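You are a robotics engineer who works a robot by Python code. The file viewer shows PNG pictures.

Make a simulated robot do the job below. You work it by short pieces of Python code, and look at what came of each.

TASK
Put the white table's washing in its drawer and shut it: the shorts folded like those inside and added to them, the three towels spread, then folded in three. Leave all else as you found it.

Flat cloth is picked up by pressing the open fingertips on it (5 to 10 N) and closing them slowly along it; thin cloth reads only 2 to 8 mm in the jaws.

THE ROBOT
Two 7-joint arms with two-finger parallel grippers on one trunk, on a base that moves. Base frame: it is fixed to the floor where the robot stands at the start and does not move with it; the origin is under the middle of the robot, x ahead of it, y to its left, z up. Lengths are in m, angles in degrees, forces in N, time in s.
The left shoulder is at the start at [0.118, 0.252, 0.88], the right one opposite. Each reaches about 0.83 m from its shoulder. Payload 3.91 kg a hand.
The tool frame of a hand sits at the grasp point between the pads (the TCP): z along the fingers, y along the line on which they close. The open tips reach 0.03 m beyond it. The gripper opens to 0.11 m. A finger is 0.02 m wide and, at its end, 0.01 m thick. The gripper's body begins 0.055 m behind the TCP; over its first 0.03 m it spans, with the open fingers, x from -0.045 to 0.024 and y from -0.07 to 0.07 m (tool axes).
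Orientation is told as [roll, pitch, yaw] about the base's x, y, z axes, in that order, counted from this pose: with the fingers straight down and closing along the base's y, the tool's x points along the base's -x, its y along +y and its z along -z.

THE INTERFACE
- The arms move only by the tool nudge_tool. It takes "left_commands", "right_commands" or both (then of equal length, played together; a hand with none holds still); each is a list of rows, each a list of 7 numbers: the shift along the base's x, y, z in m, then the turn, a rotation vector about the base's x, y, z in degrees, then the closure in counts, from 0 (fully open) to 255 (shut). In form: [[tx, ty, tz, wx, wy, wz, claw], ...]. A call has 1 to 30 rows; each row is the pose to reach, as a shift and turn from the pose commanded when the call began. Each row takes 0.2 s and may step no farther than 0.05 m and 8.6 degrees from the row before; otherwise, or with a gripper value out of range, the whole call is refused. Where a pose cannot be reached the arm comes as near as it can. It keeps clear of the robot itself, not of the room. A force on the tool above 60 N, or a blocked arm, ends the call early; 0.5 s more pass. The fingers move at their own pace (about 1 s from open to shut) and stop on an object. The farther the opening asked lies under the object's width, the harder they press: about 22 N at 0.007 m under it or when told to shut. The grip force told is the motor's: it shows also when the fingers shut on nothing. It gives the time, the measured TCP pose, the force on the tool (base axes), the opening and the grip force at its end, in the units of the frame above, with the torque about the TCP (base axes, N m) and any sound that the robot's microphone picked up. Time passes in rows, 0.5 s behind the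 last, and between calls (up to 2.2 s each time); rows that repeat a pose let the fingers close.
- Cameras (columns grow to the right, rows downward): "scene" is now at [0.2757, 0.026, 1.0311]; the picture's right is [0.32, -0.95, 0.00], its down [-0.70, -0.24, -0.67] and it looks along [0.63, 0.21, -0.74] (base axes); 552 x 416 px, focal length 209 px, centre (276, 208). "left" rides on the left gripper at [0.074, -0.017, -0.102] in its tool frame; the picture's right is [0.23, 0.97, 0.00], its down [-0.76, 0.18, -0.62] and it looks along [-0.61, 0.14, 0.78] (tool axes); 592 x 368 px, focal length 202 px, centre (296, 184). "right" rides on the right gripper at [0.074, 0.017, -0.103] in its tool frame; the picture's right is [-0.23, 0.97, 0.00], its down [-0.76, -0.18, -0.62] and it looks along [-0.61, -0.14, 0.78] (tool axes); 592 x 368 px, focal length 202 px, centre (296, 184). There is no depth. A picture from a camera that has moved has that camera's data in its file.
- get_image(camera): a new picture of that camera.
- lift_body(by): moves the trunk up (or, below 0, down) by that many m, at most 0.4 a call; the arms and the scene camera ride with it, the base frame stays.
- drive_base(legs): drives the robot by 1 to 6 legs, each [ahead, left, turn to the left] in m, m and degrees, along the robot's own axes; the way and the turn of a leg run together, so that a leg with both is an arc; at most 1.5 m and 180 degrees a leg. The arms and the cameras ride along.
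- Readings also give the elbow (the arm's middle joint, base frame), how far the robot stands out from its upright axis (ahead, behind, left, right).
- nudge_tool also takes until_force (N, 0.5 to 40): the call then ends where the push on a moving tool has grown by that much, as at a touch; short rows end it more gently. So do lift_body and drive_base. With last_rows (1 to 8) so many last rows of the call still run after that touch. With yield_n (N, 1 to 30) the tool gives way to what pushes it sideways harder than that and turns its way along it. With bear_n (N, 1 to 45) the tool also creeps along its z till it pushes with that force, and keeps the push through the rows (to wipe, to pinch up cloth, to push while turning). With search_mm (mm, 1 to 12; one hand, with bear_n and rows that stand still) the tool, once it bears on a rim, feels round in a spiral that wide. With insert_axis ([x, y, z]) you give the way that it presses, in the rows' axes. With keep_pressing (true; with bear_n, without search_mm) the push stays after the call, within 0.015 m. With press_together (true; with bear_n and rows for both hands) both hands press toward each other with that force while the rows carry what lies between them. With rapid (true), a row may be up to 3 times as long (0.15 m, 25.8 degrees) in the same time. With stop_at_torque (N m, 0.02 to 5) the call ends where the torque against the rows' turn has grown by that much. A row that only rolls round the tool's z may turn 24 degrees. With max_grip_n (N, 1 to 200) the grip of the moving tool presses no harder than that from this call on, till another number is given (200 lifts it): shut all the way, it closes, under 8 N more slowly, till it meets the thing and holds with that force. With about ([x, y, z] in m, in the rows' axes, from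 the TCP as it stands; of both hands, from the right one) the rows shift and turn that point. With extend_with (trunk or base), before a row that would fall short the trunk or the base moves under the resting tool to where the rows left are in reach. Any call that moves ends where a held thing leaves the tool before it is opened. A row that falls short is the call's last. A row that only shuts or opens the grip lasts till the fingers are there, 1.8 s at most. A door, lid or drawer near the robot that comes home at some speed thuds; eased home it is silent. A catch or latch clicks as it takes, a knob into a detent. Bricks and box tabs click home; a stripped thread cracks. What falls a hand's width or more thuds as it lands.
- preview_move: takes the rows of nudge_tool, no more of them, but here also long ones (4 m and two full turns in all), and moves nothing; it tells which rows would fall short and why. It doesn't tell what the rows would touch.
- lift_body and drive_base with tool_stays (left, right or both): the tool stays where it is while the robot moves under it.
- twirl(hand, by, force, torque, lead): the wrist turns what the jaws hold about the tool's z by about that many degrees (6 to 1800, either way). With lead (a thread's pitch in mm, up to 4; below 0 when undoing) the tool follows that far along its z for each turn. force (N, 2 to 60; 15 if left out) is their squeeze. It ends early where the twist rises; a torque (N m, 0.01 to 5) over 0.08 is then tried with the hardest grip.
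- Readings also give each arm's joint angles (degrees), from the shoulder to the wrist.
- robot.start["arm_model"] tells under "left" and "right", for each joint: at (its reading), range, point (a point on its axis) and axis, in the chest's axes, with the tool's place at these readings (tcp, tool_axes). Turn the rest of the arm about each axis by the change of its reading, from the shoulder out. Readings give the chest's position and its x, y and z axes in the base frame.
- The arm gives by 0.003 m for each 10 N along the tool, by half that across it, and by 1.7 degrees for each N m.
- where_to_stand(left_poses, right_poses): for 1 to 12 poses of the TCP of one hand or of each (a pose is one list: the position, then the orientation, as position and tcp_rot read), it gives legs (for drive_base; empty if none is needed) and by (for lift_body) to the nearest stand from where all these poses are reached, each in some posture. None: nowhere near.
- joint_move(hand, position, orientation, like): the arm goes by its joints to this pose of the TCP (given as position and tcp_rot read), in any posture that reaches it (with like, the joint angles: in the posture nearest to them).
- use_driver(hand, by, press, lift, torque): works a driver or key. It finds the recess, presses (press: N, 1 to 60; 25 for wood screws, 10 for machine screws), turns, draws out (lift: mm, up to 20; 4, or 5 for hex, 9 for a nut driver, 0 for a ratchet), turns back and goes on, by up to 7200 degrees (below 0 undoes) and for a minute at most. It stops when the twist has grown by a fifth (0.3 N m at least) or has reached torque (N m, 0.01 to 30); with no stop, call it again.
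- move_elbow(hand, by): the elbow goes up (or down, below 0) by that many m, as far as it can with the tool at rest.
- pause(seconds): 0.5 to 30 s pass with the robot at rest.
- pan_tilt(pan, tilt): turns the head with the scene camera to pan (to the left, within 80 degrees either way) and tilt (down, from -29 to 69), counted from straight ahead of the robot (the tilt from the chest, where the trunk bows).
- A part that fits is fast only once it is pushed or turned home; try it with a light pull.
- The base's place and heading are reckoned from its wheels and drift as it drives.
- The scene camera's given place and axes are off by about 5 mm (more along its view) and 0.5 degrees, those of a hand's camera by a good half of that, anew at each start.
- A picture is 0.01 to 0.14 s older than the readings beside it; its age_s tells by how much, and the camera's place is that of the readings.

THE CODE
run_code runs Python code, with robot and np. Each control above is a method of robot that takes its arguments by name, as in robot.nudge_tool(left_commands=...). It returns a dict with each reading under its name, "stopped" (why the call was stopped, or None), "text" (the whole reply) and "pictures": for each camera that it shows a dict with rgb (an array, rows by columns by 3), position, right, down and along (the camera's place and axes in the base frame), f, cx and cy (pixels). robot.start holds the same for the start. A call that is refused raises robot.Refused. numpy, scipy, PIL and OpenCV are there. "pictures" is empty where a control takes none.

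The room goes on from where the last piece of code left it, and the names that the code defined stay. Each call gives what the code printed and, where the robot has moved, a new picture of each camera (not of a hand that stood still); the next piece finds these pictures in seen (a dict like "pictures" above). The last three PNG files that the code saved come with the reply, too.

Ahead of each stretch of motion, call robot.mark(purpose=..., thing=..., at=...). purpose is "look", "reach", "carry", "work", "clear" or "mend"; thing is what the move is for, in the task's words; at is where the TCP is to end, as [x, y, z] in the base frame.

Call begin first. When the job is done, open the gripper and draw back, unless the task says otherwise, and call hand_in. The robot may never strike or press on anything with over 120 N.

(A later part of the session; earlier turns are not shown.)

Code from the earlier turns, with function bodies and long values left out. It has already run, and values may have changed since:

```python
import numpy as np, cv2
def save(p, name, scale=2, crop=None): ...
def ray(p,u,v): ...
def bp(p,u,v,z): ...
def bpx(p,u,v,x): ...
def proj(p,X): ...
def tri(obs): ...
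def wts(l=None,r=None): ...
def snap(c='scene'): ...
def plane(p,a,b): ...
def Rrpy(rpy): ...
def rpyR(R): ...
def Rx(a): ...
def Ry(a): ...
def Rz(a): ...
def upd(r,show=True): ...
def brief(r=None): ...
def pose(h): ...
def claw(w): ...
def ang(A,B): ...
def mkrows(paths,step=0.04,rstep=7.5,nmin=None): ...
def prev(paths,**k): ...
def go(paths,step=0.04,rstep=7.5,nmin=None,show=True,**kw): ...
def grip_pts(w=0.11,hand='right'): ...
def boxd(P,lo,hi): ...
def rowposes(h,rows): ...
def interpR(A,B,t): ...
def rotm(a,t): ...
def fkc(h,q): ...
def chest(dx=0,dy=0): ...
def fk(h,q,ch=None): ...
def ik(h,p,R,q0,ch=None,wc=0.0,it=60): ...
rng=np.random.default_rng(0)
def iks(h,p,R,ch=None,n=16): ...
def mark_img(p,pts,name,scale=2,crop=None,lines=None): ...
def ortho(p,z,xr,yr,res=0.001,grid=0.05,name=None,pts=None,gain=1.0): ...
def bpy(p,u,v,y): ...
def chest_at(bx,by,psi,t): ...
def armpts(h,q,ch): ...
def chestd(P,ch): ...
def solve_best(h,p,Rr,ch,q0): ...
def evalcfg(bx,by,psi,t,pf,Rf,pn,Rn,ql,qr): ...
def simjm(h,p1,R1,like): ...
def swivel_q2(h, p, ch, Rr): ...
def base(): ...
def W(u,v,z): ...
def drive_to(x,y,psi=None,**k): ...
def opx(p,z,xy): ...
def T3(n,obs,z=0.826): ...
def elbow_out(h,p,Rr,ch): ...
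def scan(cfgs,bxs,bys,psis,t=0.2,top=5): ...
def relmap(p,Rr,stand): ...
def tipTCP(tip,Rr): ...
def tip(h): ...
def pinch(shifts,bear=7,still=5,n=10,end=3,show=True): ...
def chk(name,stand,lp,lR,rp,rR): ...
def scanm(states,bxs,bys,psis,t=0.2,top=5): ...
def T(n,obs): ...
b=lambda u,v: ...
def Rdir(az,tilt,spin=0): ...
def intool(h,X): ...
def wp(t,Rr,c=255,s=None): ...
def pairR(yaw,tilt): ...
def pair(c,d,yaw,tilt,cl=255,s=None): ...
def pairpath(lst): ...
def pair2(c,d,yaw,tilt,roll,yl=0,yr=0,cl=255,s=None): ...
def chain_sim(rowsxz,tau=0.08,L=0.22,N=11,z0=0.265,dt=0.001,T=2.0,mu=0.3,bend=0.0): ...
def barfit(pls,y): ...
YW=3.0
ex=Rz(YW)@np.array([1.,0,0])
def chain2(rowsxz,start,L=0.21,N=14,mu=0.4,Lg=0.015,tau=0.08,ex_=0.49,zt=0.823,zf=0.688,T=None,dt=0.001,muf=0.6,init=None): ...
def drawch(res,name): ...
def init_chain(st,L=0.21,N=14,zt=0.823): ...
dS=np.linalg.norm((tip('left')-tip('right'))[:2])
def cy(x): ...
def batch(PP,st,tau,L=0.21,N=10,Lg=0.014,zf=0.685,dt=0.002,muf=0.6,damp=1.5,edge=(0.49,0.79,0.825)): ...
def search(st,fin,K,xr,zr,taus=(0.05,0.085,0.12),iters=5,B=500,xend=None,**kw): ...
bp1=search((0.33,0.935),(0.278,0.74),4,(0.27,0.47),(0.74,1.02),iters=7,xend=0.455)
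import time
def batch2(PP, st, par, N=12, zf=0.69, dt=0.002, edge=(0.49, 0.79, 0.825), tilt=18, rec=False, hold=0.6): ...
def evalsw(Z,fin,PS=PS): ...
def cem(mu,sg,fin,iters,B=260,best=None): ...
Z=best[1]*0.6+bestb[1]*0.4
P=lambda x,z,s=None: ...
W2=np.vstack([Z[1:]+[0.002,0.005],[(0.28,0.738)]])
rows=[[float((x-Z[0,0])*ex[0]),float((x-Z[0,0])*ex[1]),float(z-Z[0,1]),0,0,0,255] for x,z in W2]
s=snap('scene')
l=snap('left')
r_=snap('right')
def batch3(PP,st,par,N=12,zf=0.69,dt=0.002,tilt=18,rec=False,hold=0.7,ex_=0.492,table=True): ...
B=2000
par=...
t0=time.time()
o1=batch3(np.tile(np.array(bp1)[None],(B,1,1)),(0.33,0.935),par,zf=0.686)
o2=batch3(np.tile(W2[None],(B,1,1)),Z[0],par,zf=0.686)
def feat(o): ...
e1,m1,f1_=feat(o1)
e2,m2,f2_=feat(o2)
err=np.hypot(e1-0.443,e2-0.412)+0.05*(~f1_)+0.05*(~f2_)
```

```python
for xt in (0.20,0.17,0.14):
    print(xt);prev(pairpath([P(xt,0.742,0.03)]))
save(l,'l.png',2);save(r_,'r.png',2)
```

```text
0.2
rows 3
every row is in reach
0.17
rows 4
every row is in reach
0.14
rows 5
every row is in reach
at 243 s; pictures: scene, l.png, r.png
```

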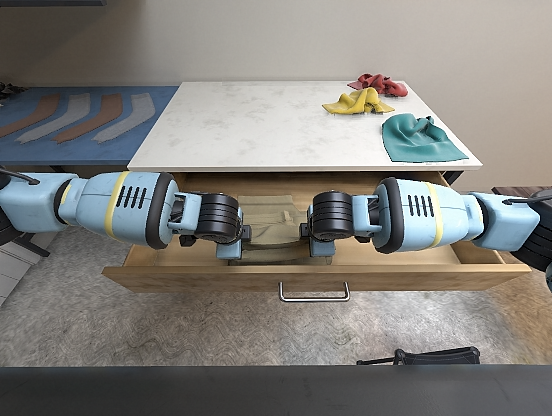

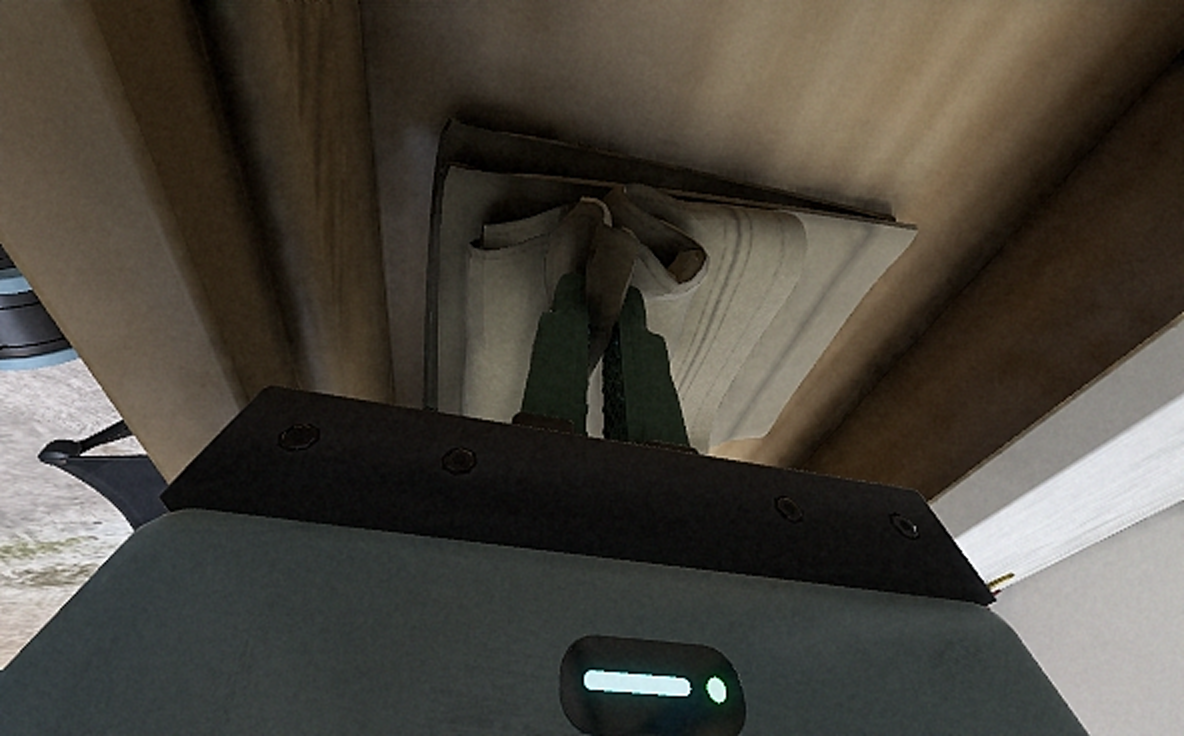

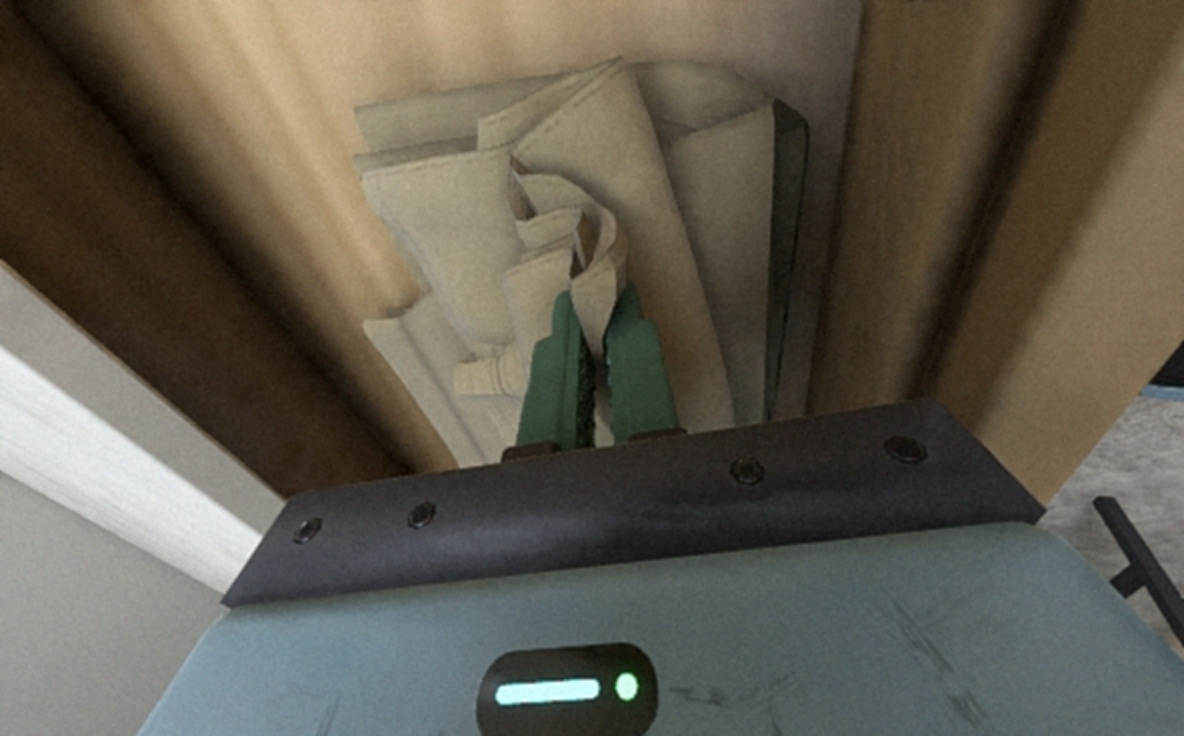

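```python
robot.mark(purpose='work',thing='the drawer, a little farther open',at=[0.145,0.051,0.767])
r=go(pairpath([P(0.155,0.738,0.02)]),until_force=17)
print(r['text'])
s=snap('scene');l=snap('left');r_=snap('right')
a=ortho(l,0.69,(0.08,0.58),(-0.28,0.18),res=0.0005,gain=1.6,name='l.png')
a=ortho(r_,0.69,(0.08,0.58),(-0.28,0.18),res=0.0005,gain=1.2,name='r.png')
a=ortho(s,0.69,(0.08,0.58),(-0.28,0.18),res=0.0005,gain=1.4,name='s.png')
print(tip('left'),tip('right'))
```

```text
l [0.1456, 0.0514, 0.7677] [18.5, 0.0, -87.1] F [12.5, -3.2, 2.1] w 0.007 g 19.8 q [110.8, 29.1, -110.1, 134.2, 48.3, -85.3, 21.7] el [0.1419, 0.343, 1.0199]
  r [0.1519, -0.1522, 0.7666] [-17.8, -0.3, 93.1] F [0.0, -0.2, -0.1] w 0.0066 g 14.9 q [99.6, 33.6, -99.5, 135.3, 44.9, -91.9, 13.2] el [0.1539, -0.4579, 0.9721]
  > left joints allow a turn about the tool's z of: [230.0, -190.0]
  > right joints allow a turn about the tool's z of: [190.0, -230.0]
  > robot x, y, heading: [-0.2137, -0.0646, 2.7]
  > stops so far: 2
time_s: 248.6
left_position: [0.1456, 0.0514, 0.7677]
left_tcp_rot: [18.5, 0.0, -87.1]
left_contact_force: [12.5, -3.2, 2.1]
left_moment: [0.01, -0.03, -0.08]
left_gripper_width: 0.007
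left_finger_force: 19.8
left_joint angles: [110.8, 29.1, -110.1, 134.2, 48.3, -85.3, 21.7]
left_elbow: [0.1419, 0.343, 1.0199]
right_position: [0.1519, -0.1522, 0.7666]
right_tcp_rot: [-17.8, -0.3, 93.1]
right_contact_force: [0.0, -0.2, -0.1]
right_moment: [0.08, -0.05, 0.01]
right_gripper_width: 0.0066
right_finger_force: 14.9
right_joint angles: [99.6, 33.6, -99.5, 135.3, 44.9, -91.9, 13.2]
right_elbow: [0.1539, -0.4579, 0.9721]
left joints allow a turn about the tool's z of: [230.0, -190.0]
right joints allow a turn about the tool's z of: [190.0, -230.0]
trunk travel left (down, up): [-0.347, 0.167]
robot x, y, heading: [-0.2137, -0.0646, 2.7]
stands out: [0.45, 0.31, 0.46, 0.48]
chest position: [-0.1531, -0.0606, 1.0935]
chest axes: [[0.8565, 0.0404, -0.5146], [-0.0469, 0.9989, 0.0003], [0.5141, 0.0239, 0.8574]]
head pan, tilt: [0.0, 52.1]
stops so far: 2
[0.15510695 0.0518816  0.73925029] [ 0.16104935 -0.15155471  0.73803651]
at 249 s; pictures: scene, right, left, l.png, r.png, s.png
```

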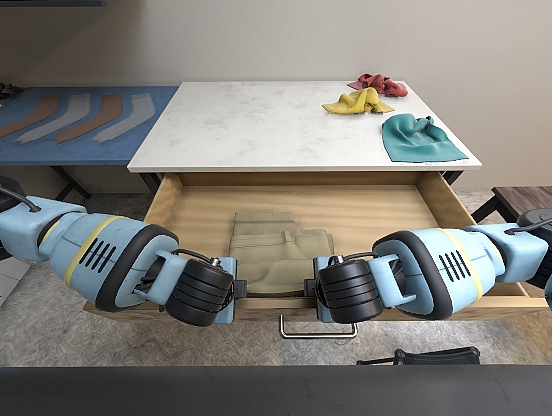

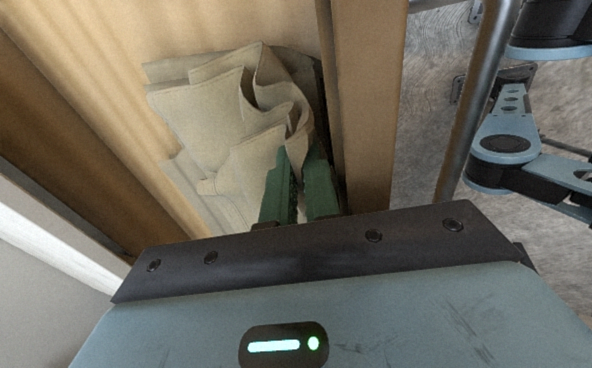

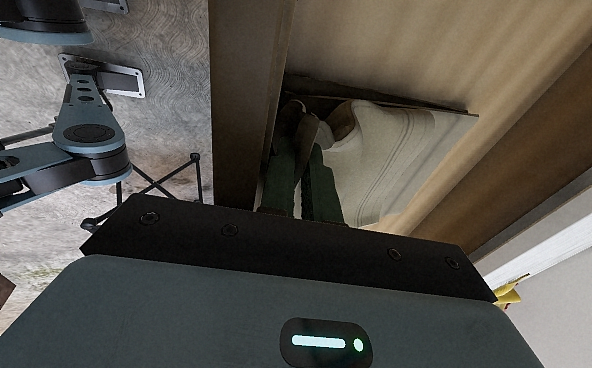

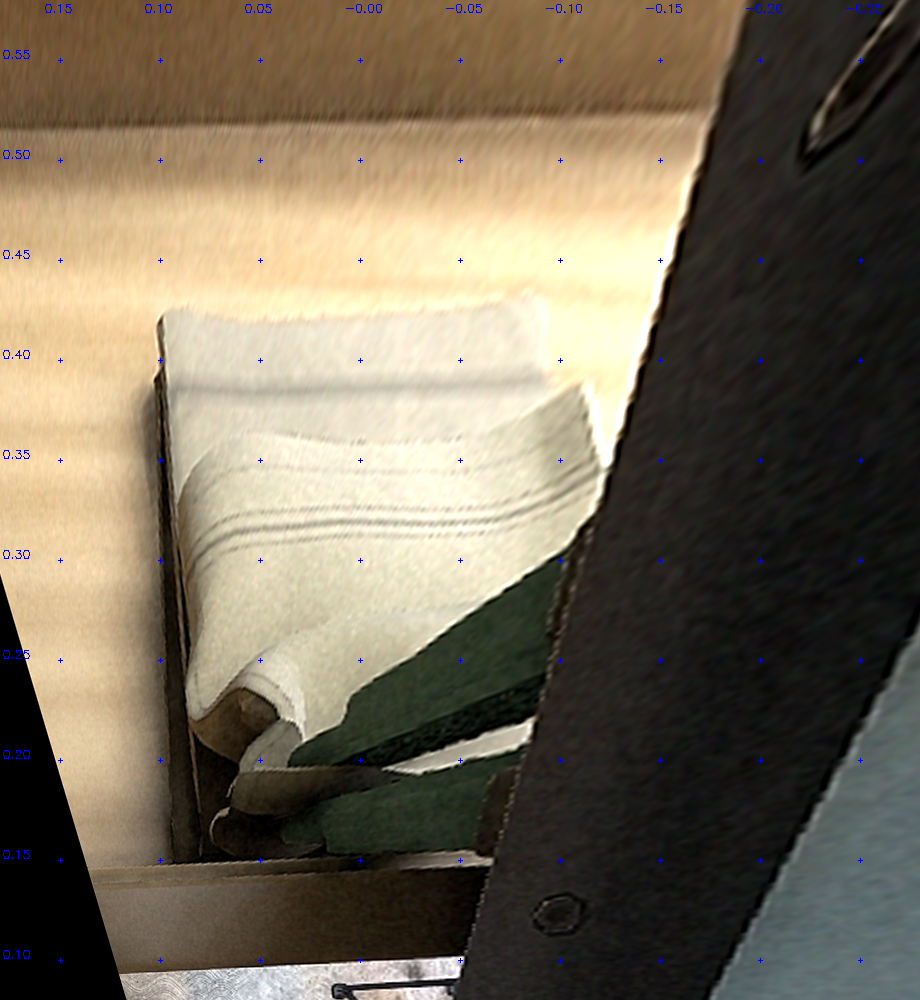

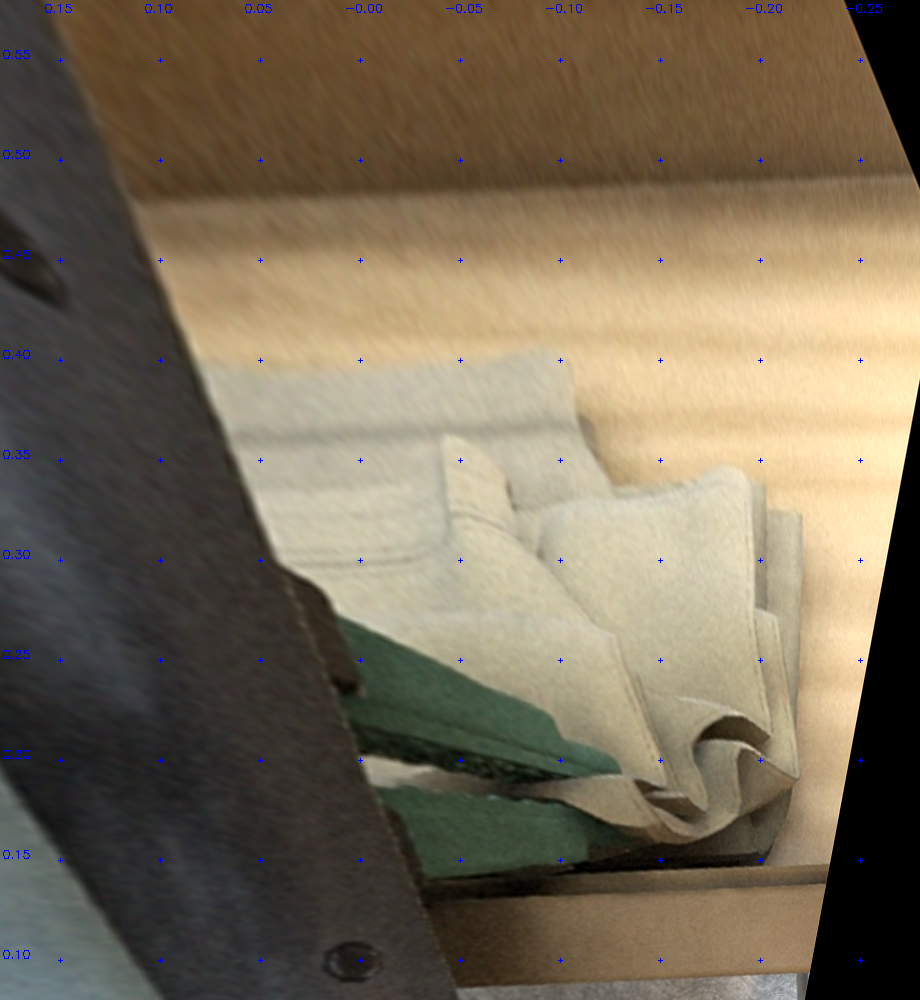

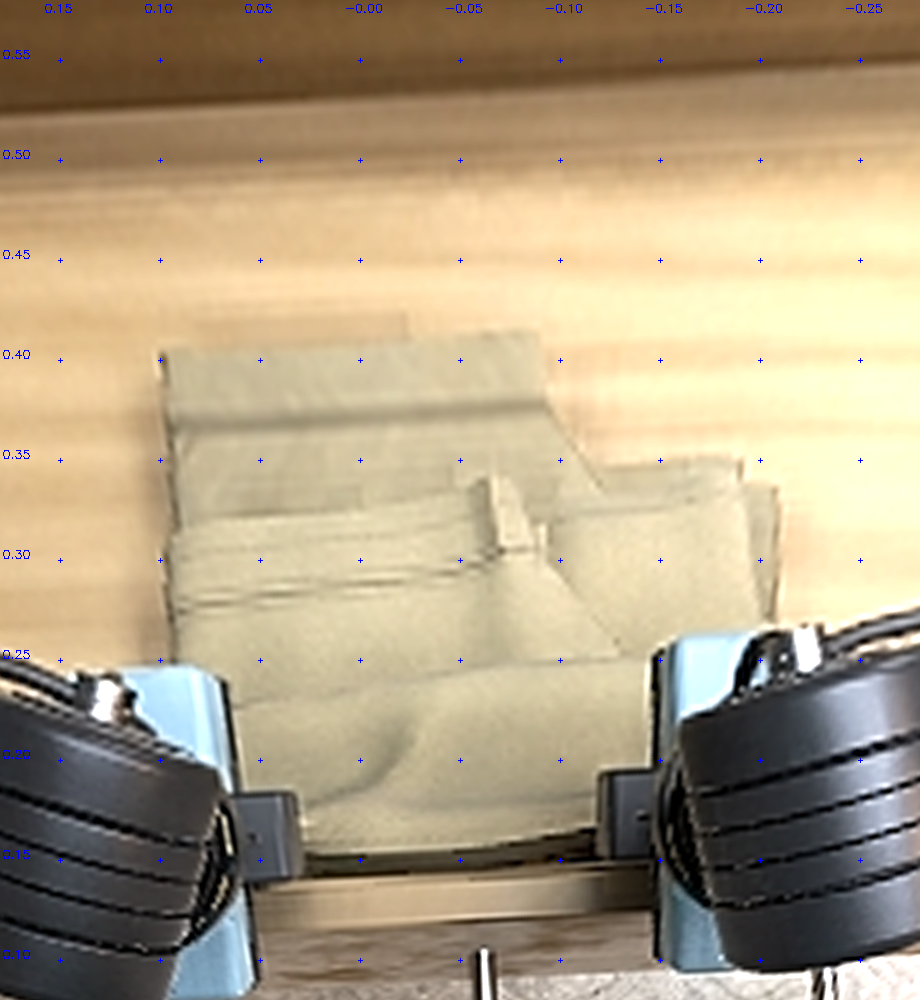

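```python
robot.mark(purpose='mend',thing='the folded shorts, lifted for a slow lay',at=[0.436,0.066,0.965])
path=pairpath([P(0.19,0.775,0.03),P(0.26,0.85,0.04),P(0.315,0.945,0.035),P(0.35,0.955,0.025),P(0.43,0.95,0.02),P(0.452,0.935,0.01)])
prev(path)
go(path)
s=snap('scene');l=snap('left');r_=snap('right')
save(s,'s.png',4,crop=(150,100,420,340));save(l,'l.png',2);save(r_,'r.png',2)
print(tip('left'),tip('right'))
```

```text
rows 19
every row is in reach
  l [0.4323, 0.0677, 0.9624] [17.7, 0.1, -87.3] F [-0.4, -0.2, -0.8] w 0.0074 g 20.1 q [128.3, 20.0, -91.9, 75.9, 81.9, -82.6, -33.4] el [0.167, 0.293, 1.1271]
  r [0.4468, -0.1365, 0.9631] [-18.4, 0.0, 92.8] F [-0.2, 0.4, -1.5] w 0.0066 g 14.7 q [122.1, 19.9, -81.8, 75.3, 74.0, -88.1, -35.5] el [0.2009, -0.381, 1.0981]
  > left joints allow a turn about the tool's z of: [140.0, -210.0]
  > right joints allow a turn about the tool's z of: [230.0, -130.0]
  > robot x, y, heading: [-0.2137, -0.0646, 2.7]
  > stops so far: 2
[0.44140852 0.06817948 0.9338202 ] [ 0.45625817 -0.13603742  0.93463372]
at 254 s; pictures: scene, right, left, s.png, l.png, r.png
```

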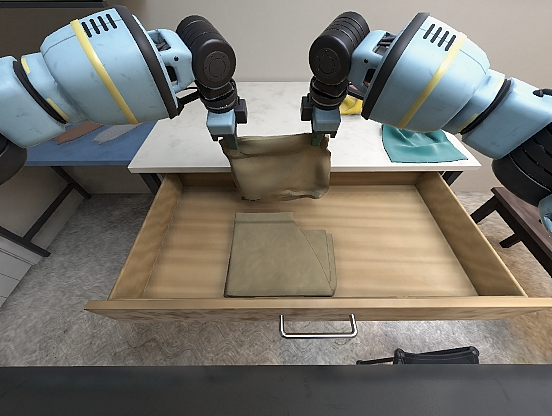

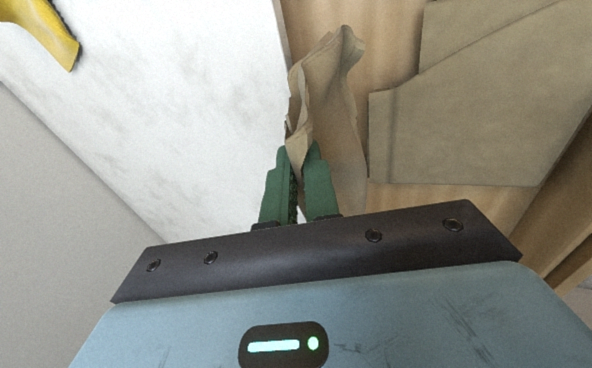

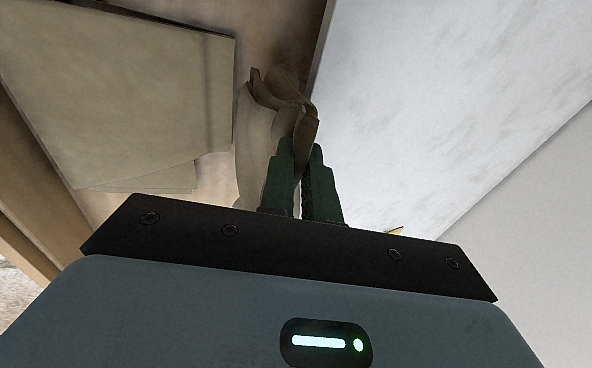

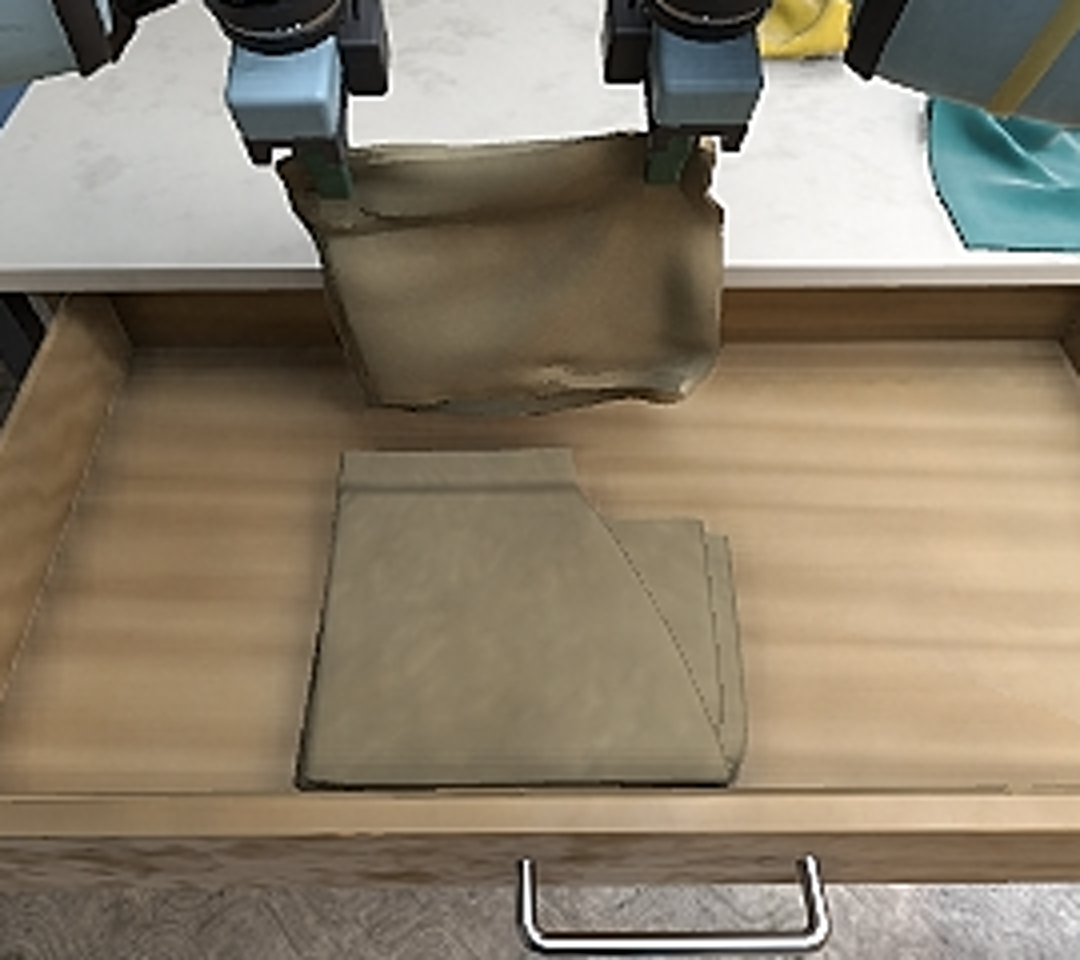

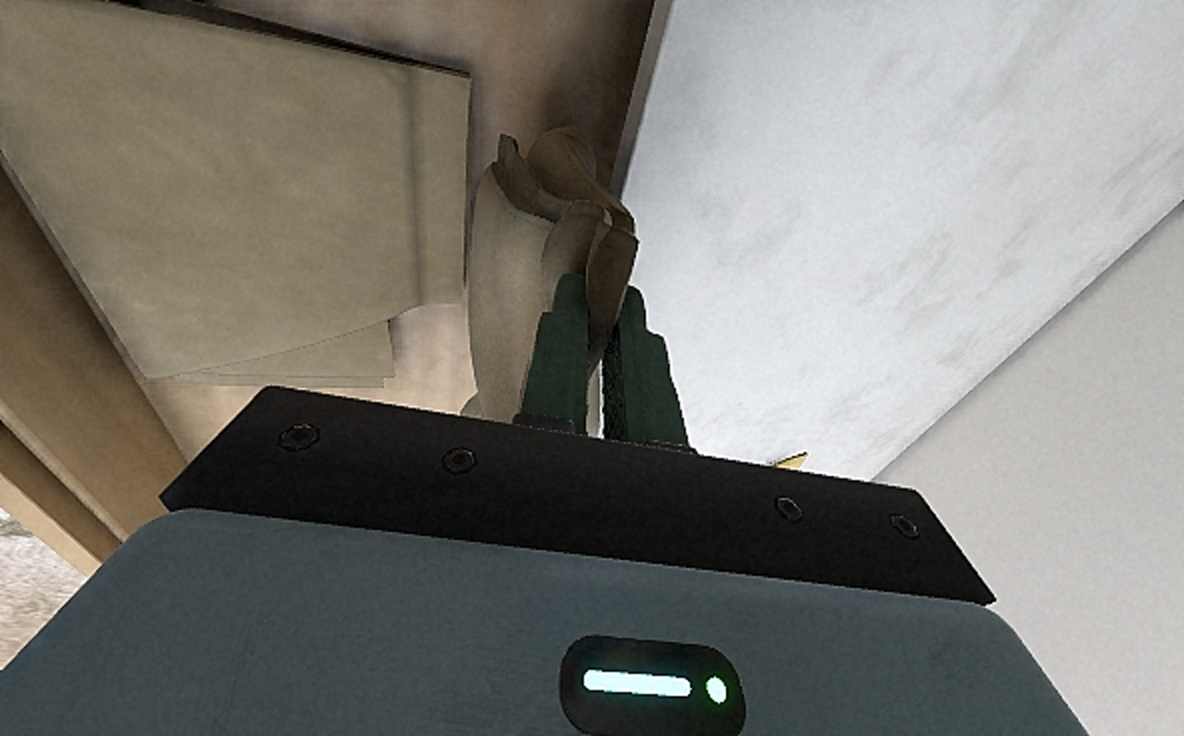

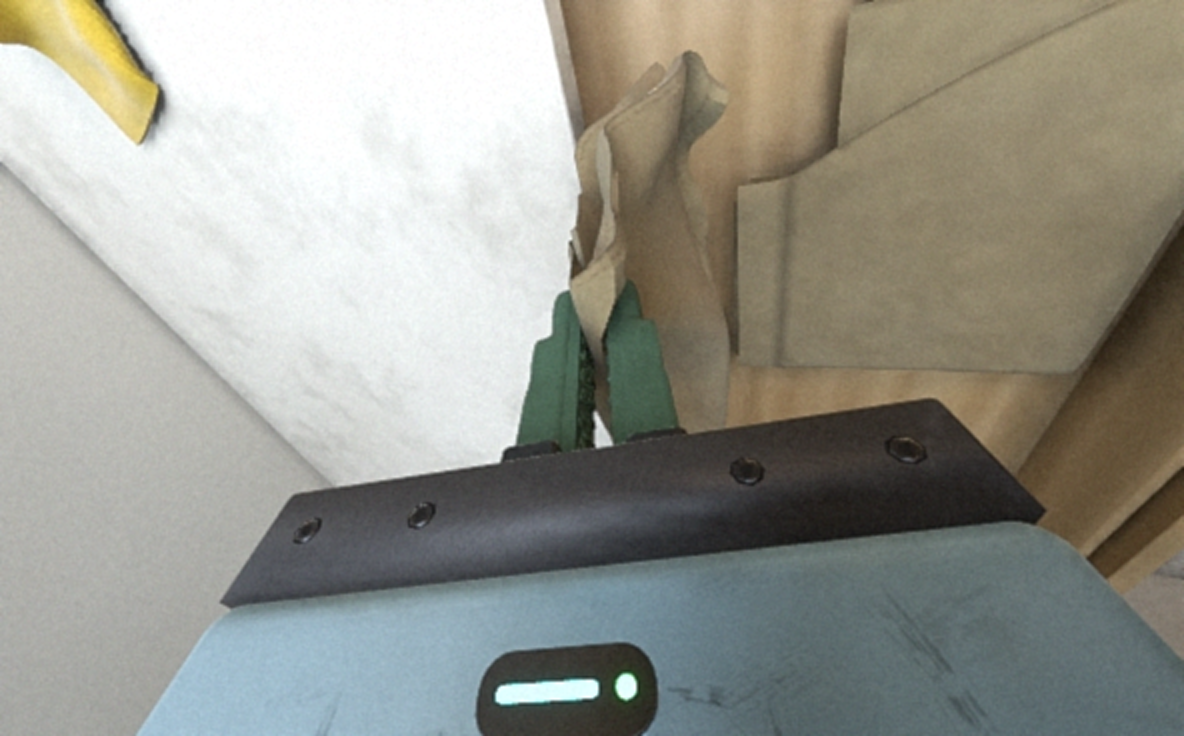

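```python
robot.mark(purpose='carry',thing='the folded shorts, onto those in the drawer',at=[0.19,0.054,0.772])
path=pairpath([P(0.461,0.915,0.02),P(0.455,0.897,0.015),P(0.40,0.877,0.02),P(0.33,0.842,0.025),P(0.265,0.797,0.025),P(0.222,0.762,0.02),P(0.203,0.744,0.012)])
prev(path)
go(path)
s=snap('scene');l=snap('left');r_=snap('right')
save(l,'l.png',2);save(r_,'r.png',2)
a=ortho(s,0.69,(0.08,0.58),(-0.28,0.18),res=0.0005,gain=1.4,name='s.png')
print(tip('left'),tip('right'))
```

```text
rows 21
every row is in reach
  l [0.1885, 0.0532, 0.7727] [18.1, 0.0, -86.9] F [-0.1, 0.1, -0.3] w 0.0074 g 19.9 q [112.4, 30.2, -107.6, 127.4, 52.5, -81.5, 14.2] el [0.142, 0.3491, 1.029]
  r [0.1997, -0.1493, 0.7729] [-17.7, 0.2, 93.2] F [0.6, -0.2, -0.6] w 0.0066 g 14.4 q [102.1, 33.8, -96.6, 127.7, 49.5, -88.3, 5.9] el [0.1591, -0.459, 0.985]
  > left joints allow a turn about the tool's z of: [210.0, -200.0]
  > right joints allow a turn about the tool's z of: [200.0, -210.0]
  > robot x, y, heading: [-0.2137, -0.0646, 2.7]
  > stops so far: 2
[0.19780665 0.05370403 0.74418453] [ 0.20881234 -0.14889046  0.74432033]
at 259 s; pictures: scene, right, left, l.png, r.png, s.png
```

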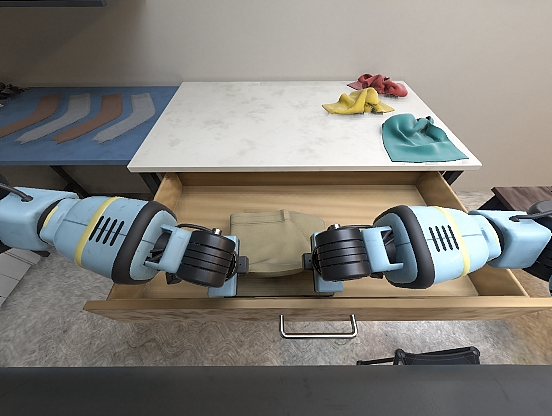

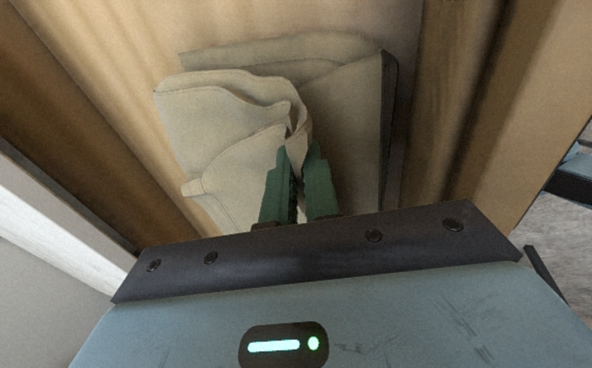

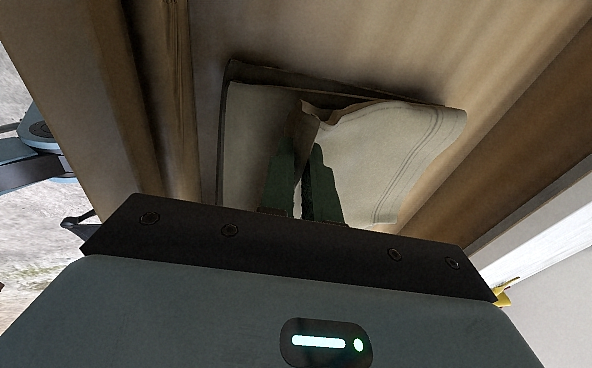

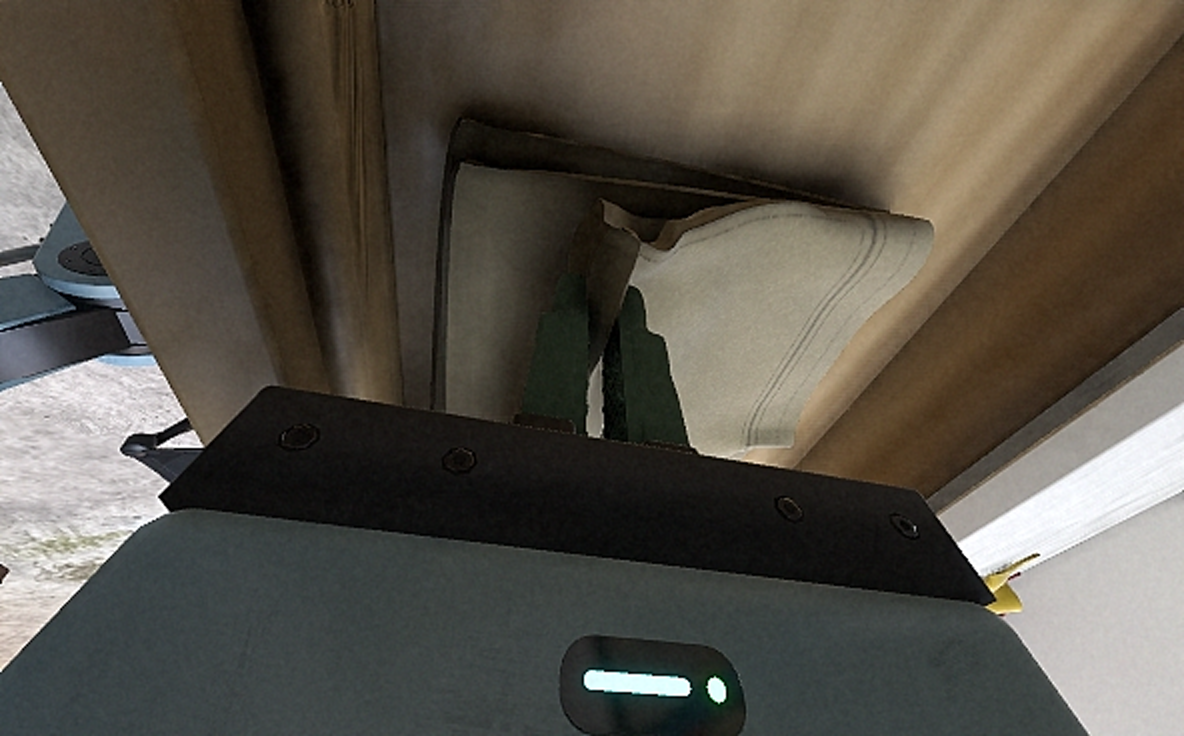

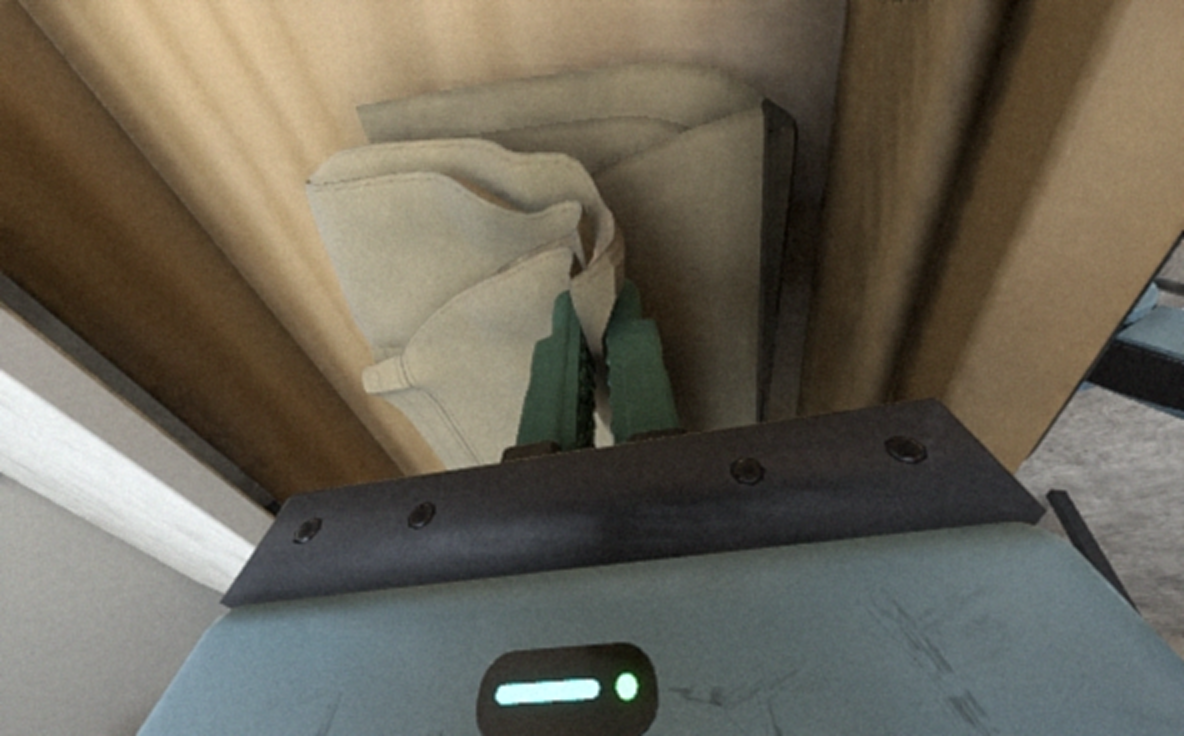

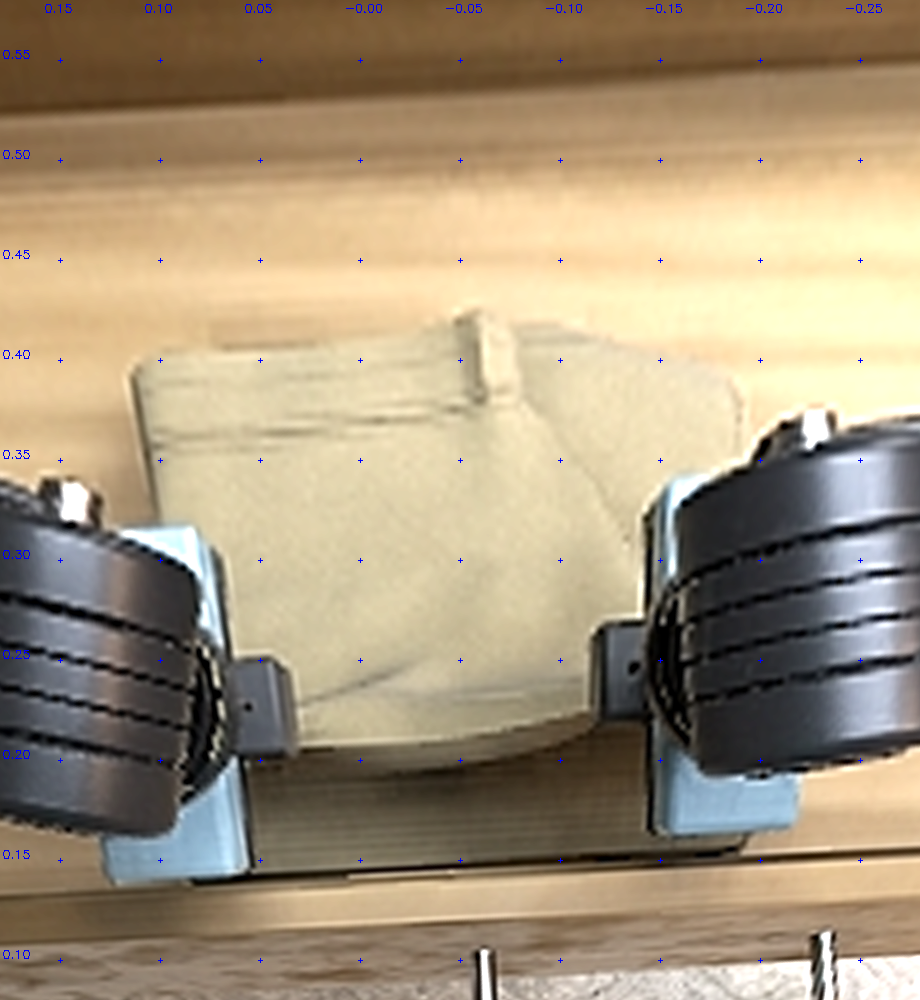

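```python
robot.mark(purpose='clear',thing='the folded shorts',at=[0.15,0.047,0.87])
Pc=lambda x,z,c,s=None,t=18,dy=-0.005: pair([x,cy(x)+dy,z],dS,YW,t,c,s)
c1=claw(0.032)
path=pairpath([Pc(0.196,0.737,255,0.01),Pc(0.195,0.736,c1,0.01),Pc(0.194,0.737,c1,0.01),Pc(0.188,0.748,c1,0.008),Pc(0.176,0.778,c1,0.016),Pc(0.165,0.84,c1,0.03)])
prev(path)
go(path)
s=snap('scene');l=snap('left');r_=snap('right')
save(l,'l.png',2);save(r_,'r.png',2)
a=ortho(s,0.69,(0.08,0.58),(-0.28,0.18),res=0.0005,gain=1.4,name='s.png')
print(tip('left'),tip('right'))
```

```text
rows 12
every row is in reach
  l [0.15, 0.0475, 0.8677] [18.2, -0.1, -86.8] F [-0.8, 0.1, 0.0] w 0.0316 g 0.2 q [121.3, 29.8, -98.2, 138.6, 67.0, -90.6, 20.3] el [0.148, 0.346, 1.0811]
  r [0.1613, -0.1569, 0.8674] [-18.1, 0.0, 92.8] F [0.2, -0.4, -0.2] w 0.0316 g 0.0 q [109.8, 34.3, -87.5, 140.2, 63.5, -99.0, 13.1] el [0.1691, -0.461, 1.0279]
  > left joints allow a turn about the tool's z of: [200.0, -160.0]
  > right joints allow a turn about the tool's z of: [170.0, -200.0]
  > robot x, y, heading: [-0.2137, -0.0646, 2.7]
  > stops so far: 2
[0.15935821 0.04797339 0.83920088] [ 0.17060917 -0.15644471  0.83888453]
at 263 s; pictures: scene, right, left, l.png, r.png, s.png
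```

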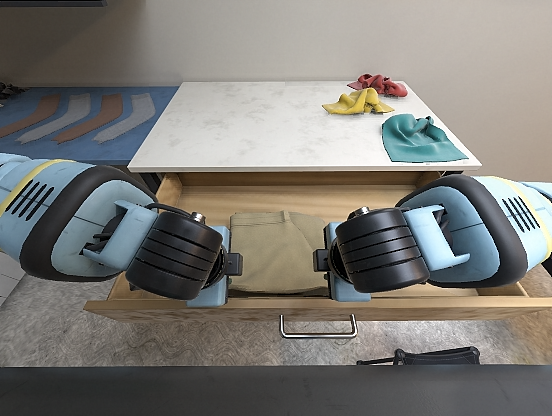

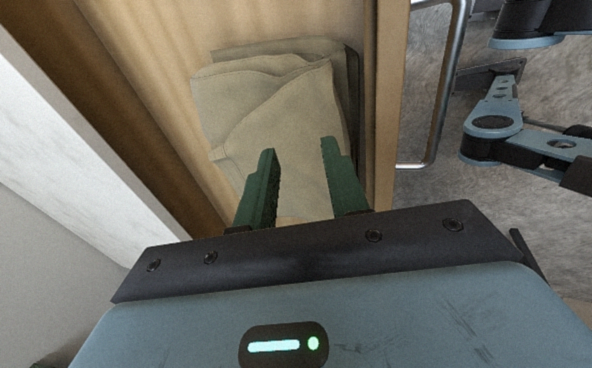

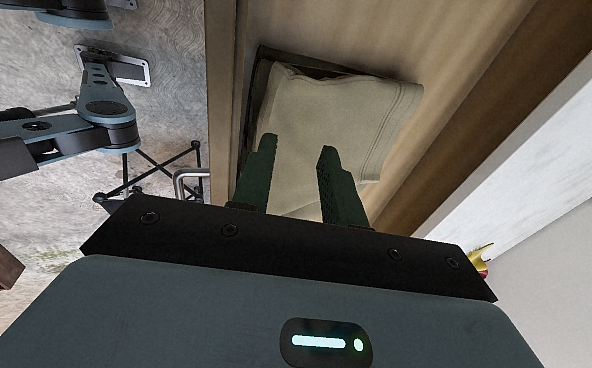

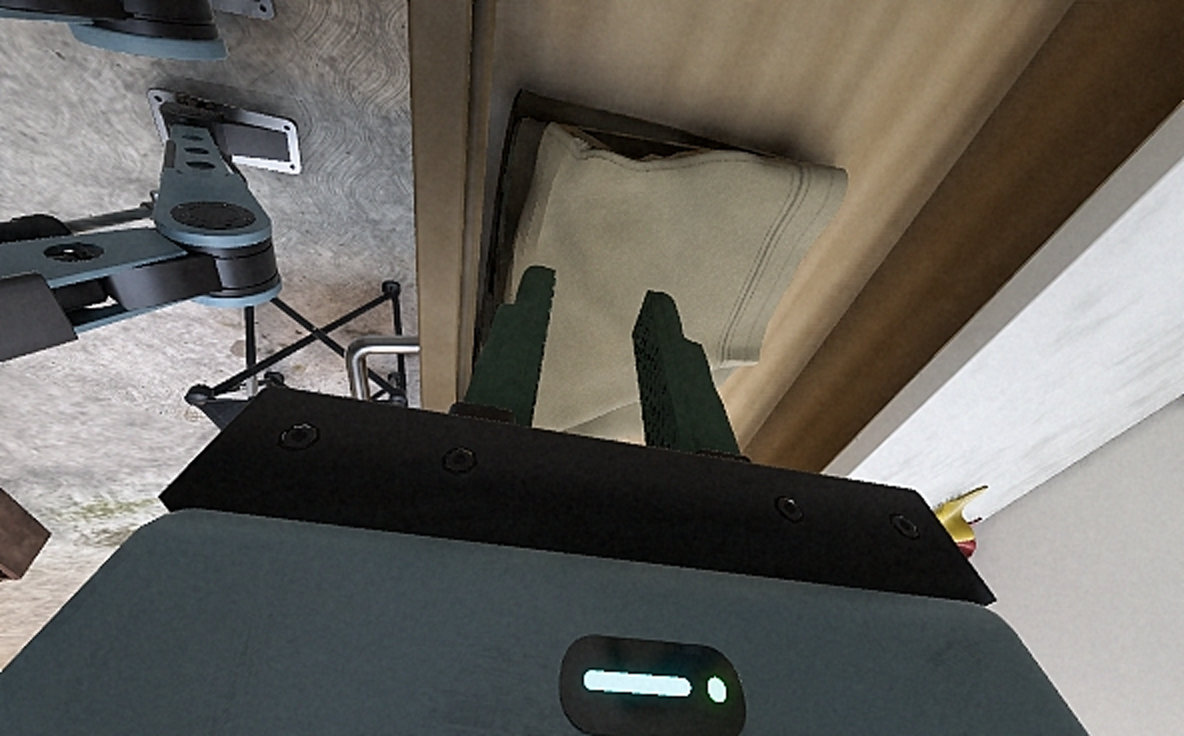

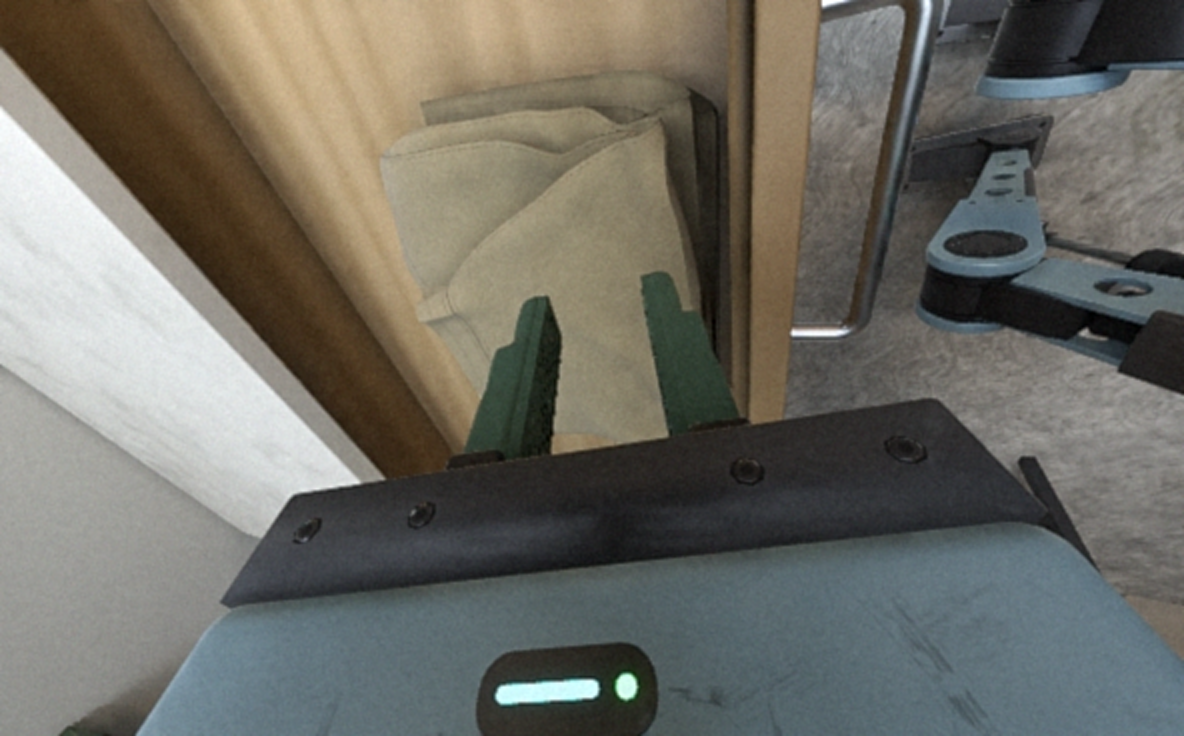

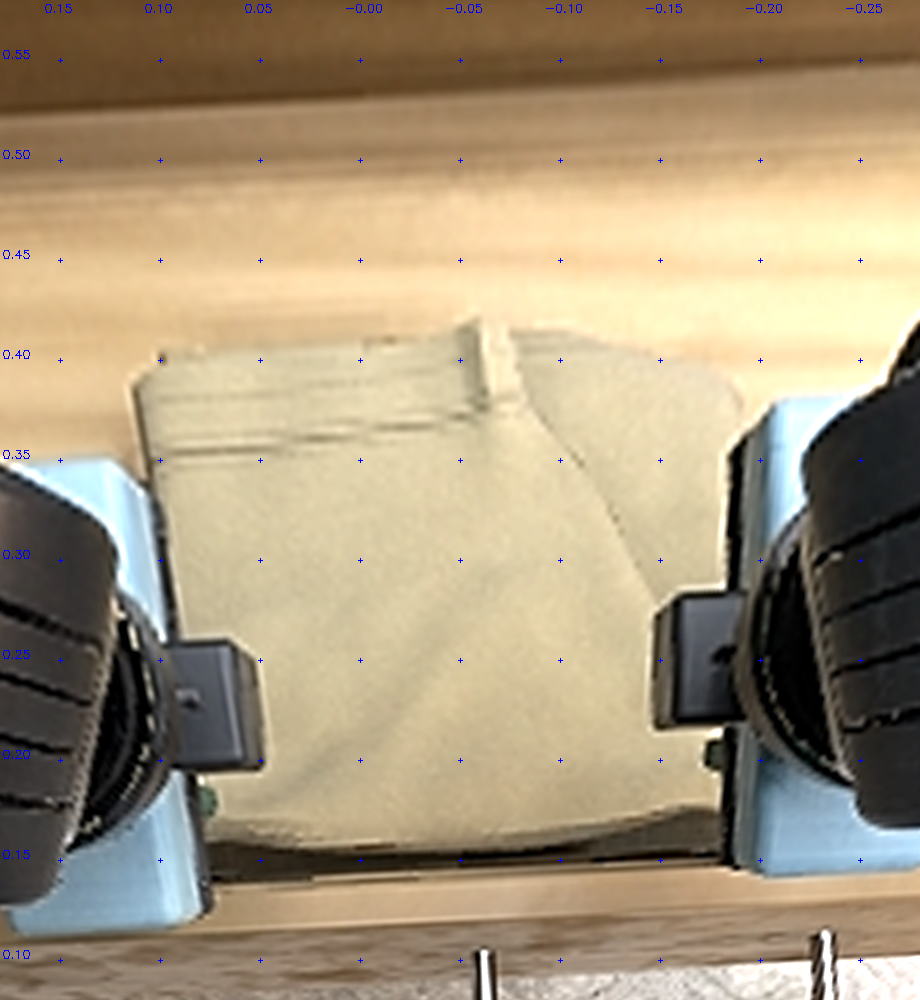

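```python
# drawer front now
for u,v in [(100,301),(276,298),(500,297),(100,309),(276,308),(500,306)]: print(np.round(bp(s,u,v,0.785),3))
for tl in (10,0,-10):
    RL,RR=pairR(YW,tl)
    path={'left':[wp([0.17,0.08,0.88],pairR(YW,12)[0],c1),wp([0.20,0.17,0.93],pairR(YW,5)[0],c1),wp([0.21,0.2,0.94],pairR(YW,5)[0],c1)],
          'right':[wp([0.12,-0.17,0.84],pairR(YW,(tl+18)/2)[1],220),wp([0.066,-0.19,0.82],RR,255),wp([0.062,-0.19,0.762],RR,255)]}
    print(tl);prev(path)
```

```text
[0.095 0.315 0.785]
[ 0.118 -0.048  0.785]
[ 0.142 -0.515  0.785]
[0.081 0.307 0.785]
[ 0.099 -0.049  0.785]
[ 0.124 -0.504  0.785]
10
rows 7
right hand would fall short: row 2, 3, 4, 5, 6, 7 (row 2: joint 4 at its end (1 is at the shoulder); short by 0.024 m and 2.0 degrees; the last pose is in reach with the trunk moved by 0.1 m; with extend_with the robot looks for a place from which the rows are in reach)
0
rows 7
right hand would fall short: row 3, 4, 5, 6, 7 (row 3: joint 4 at its end (1 is at the shoulder); short by 0.021 m and 3.0 degrees; the last pose is in reach with the trunk moved by 0.05 m; with extend_with the robot looks for a place from which the rows are in reach)
-10
rows 7
every row is in reach
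at 263 s; pictures: scene
```

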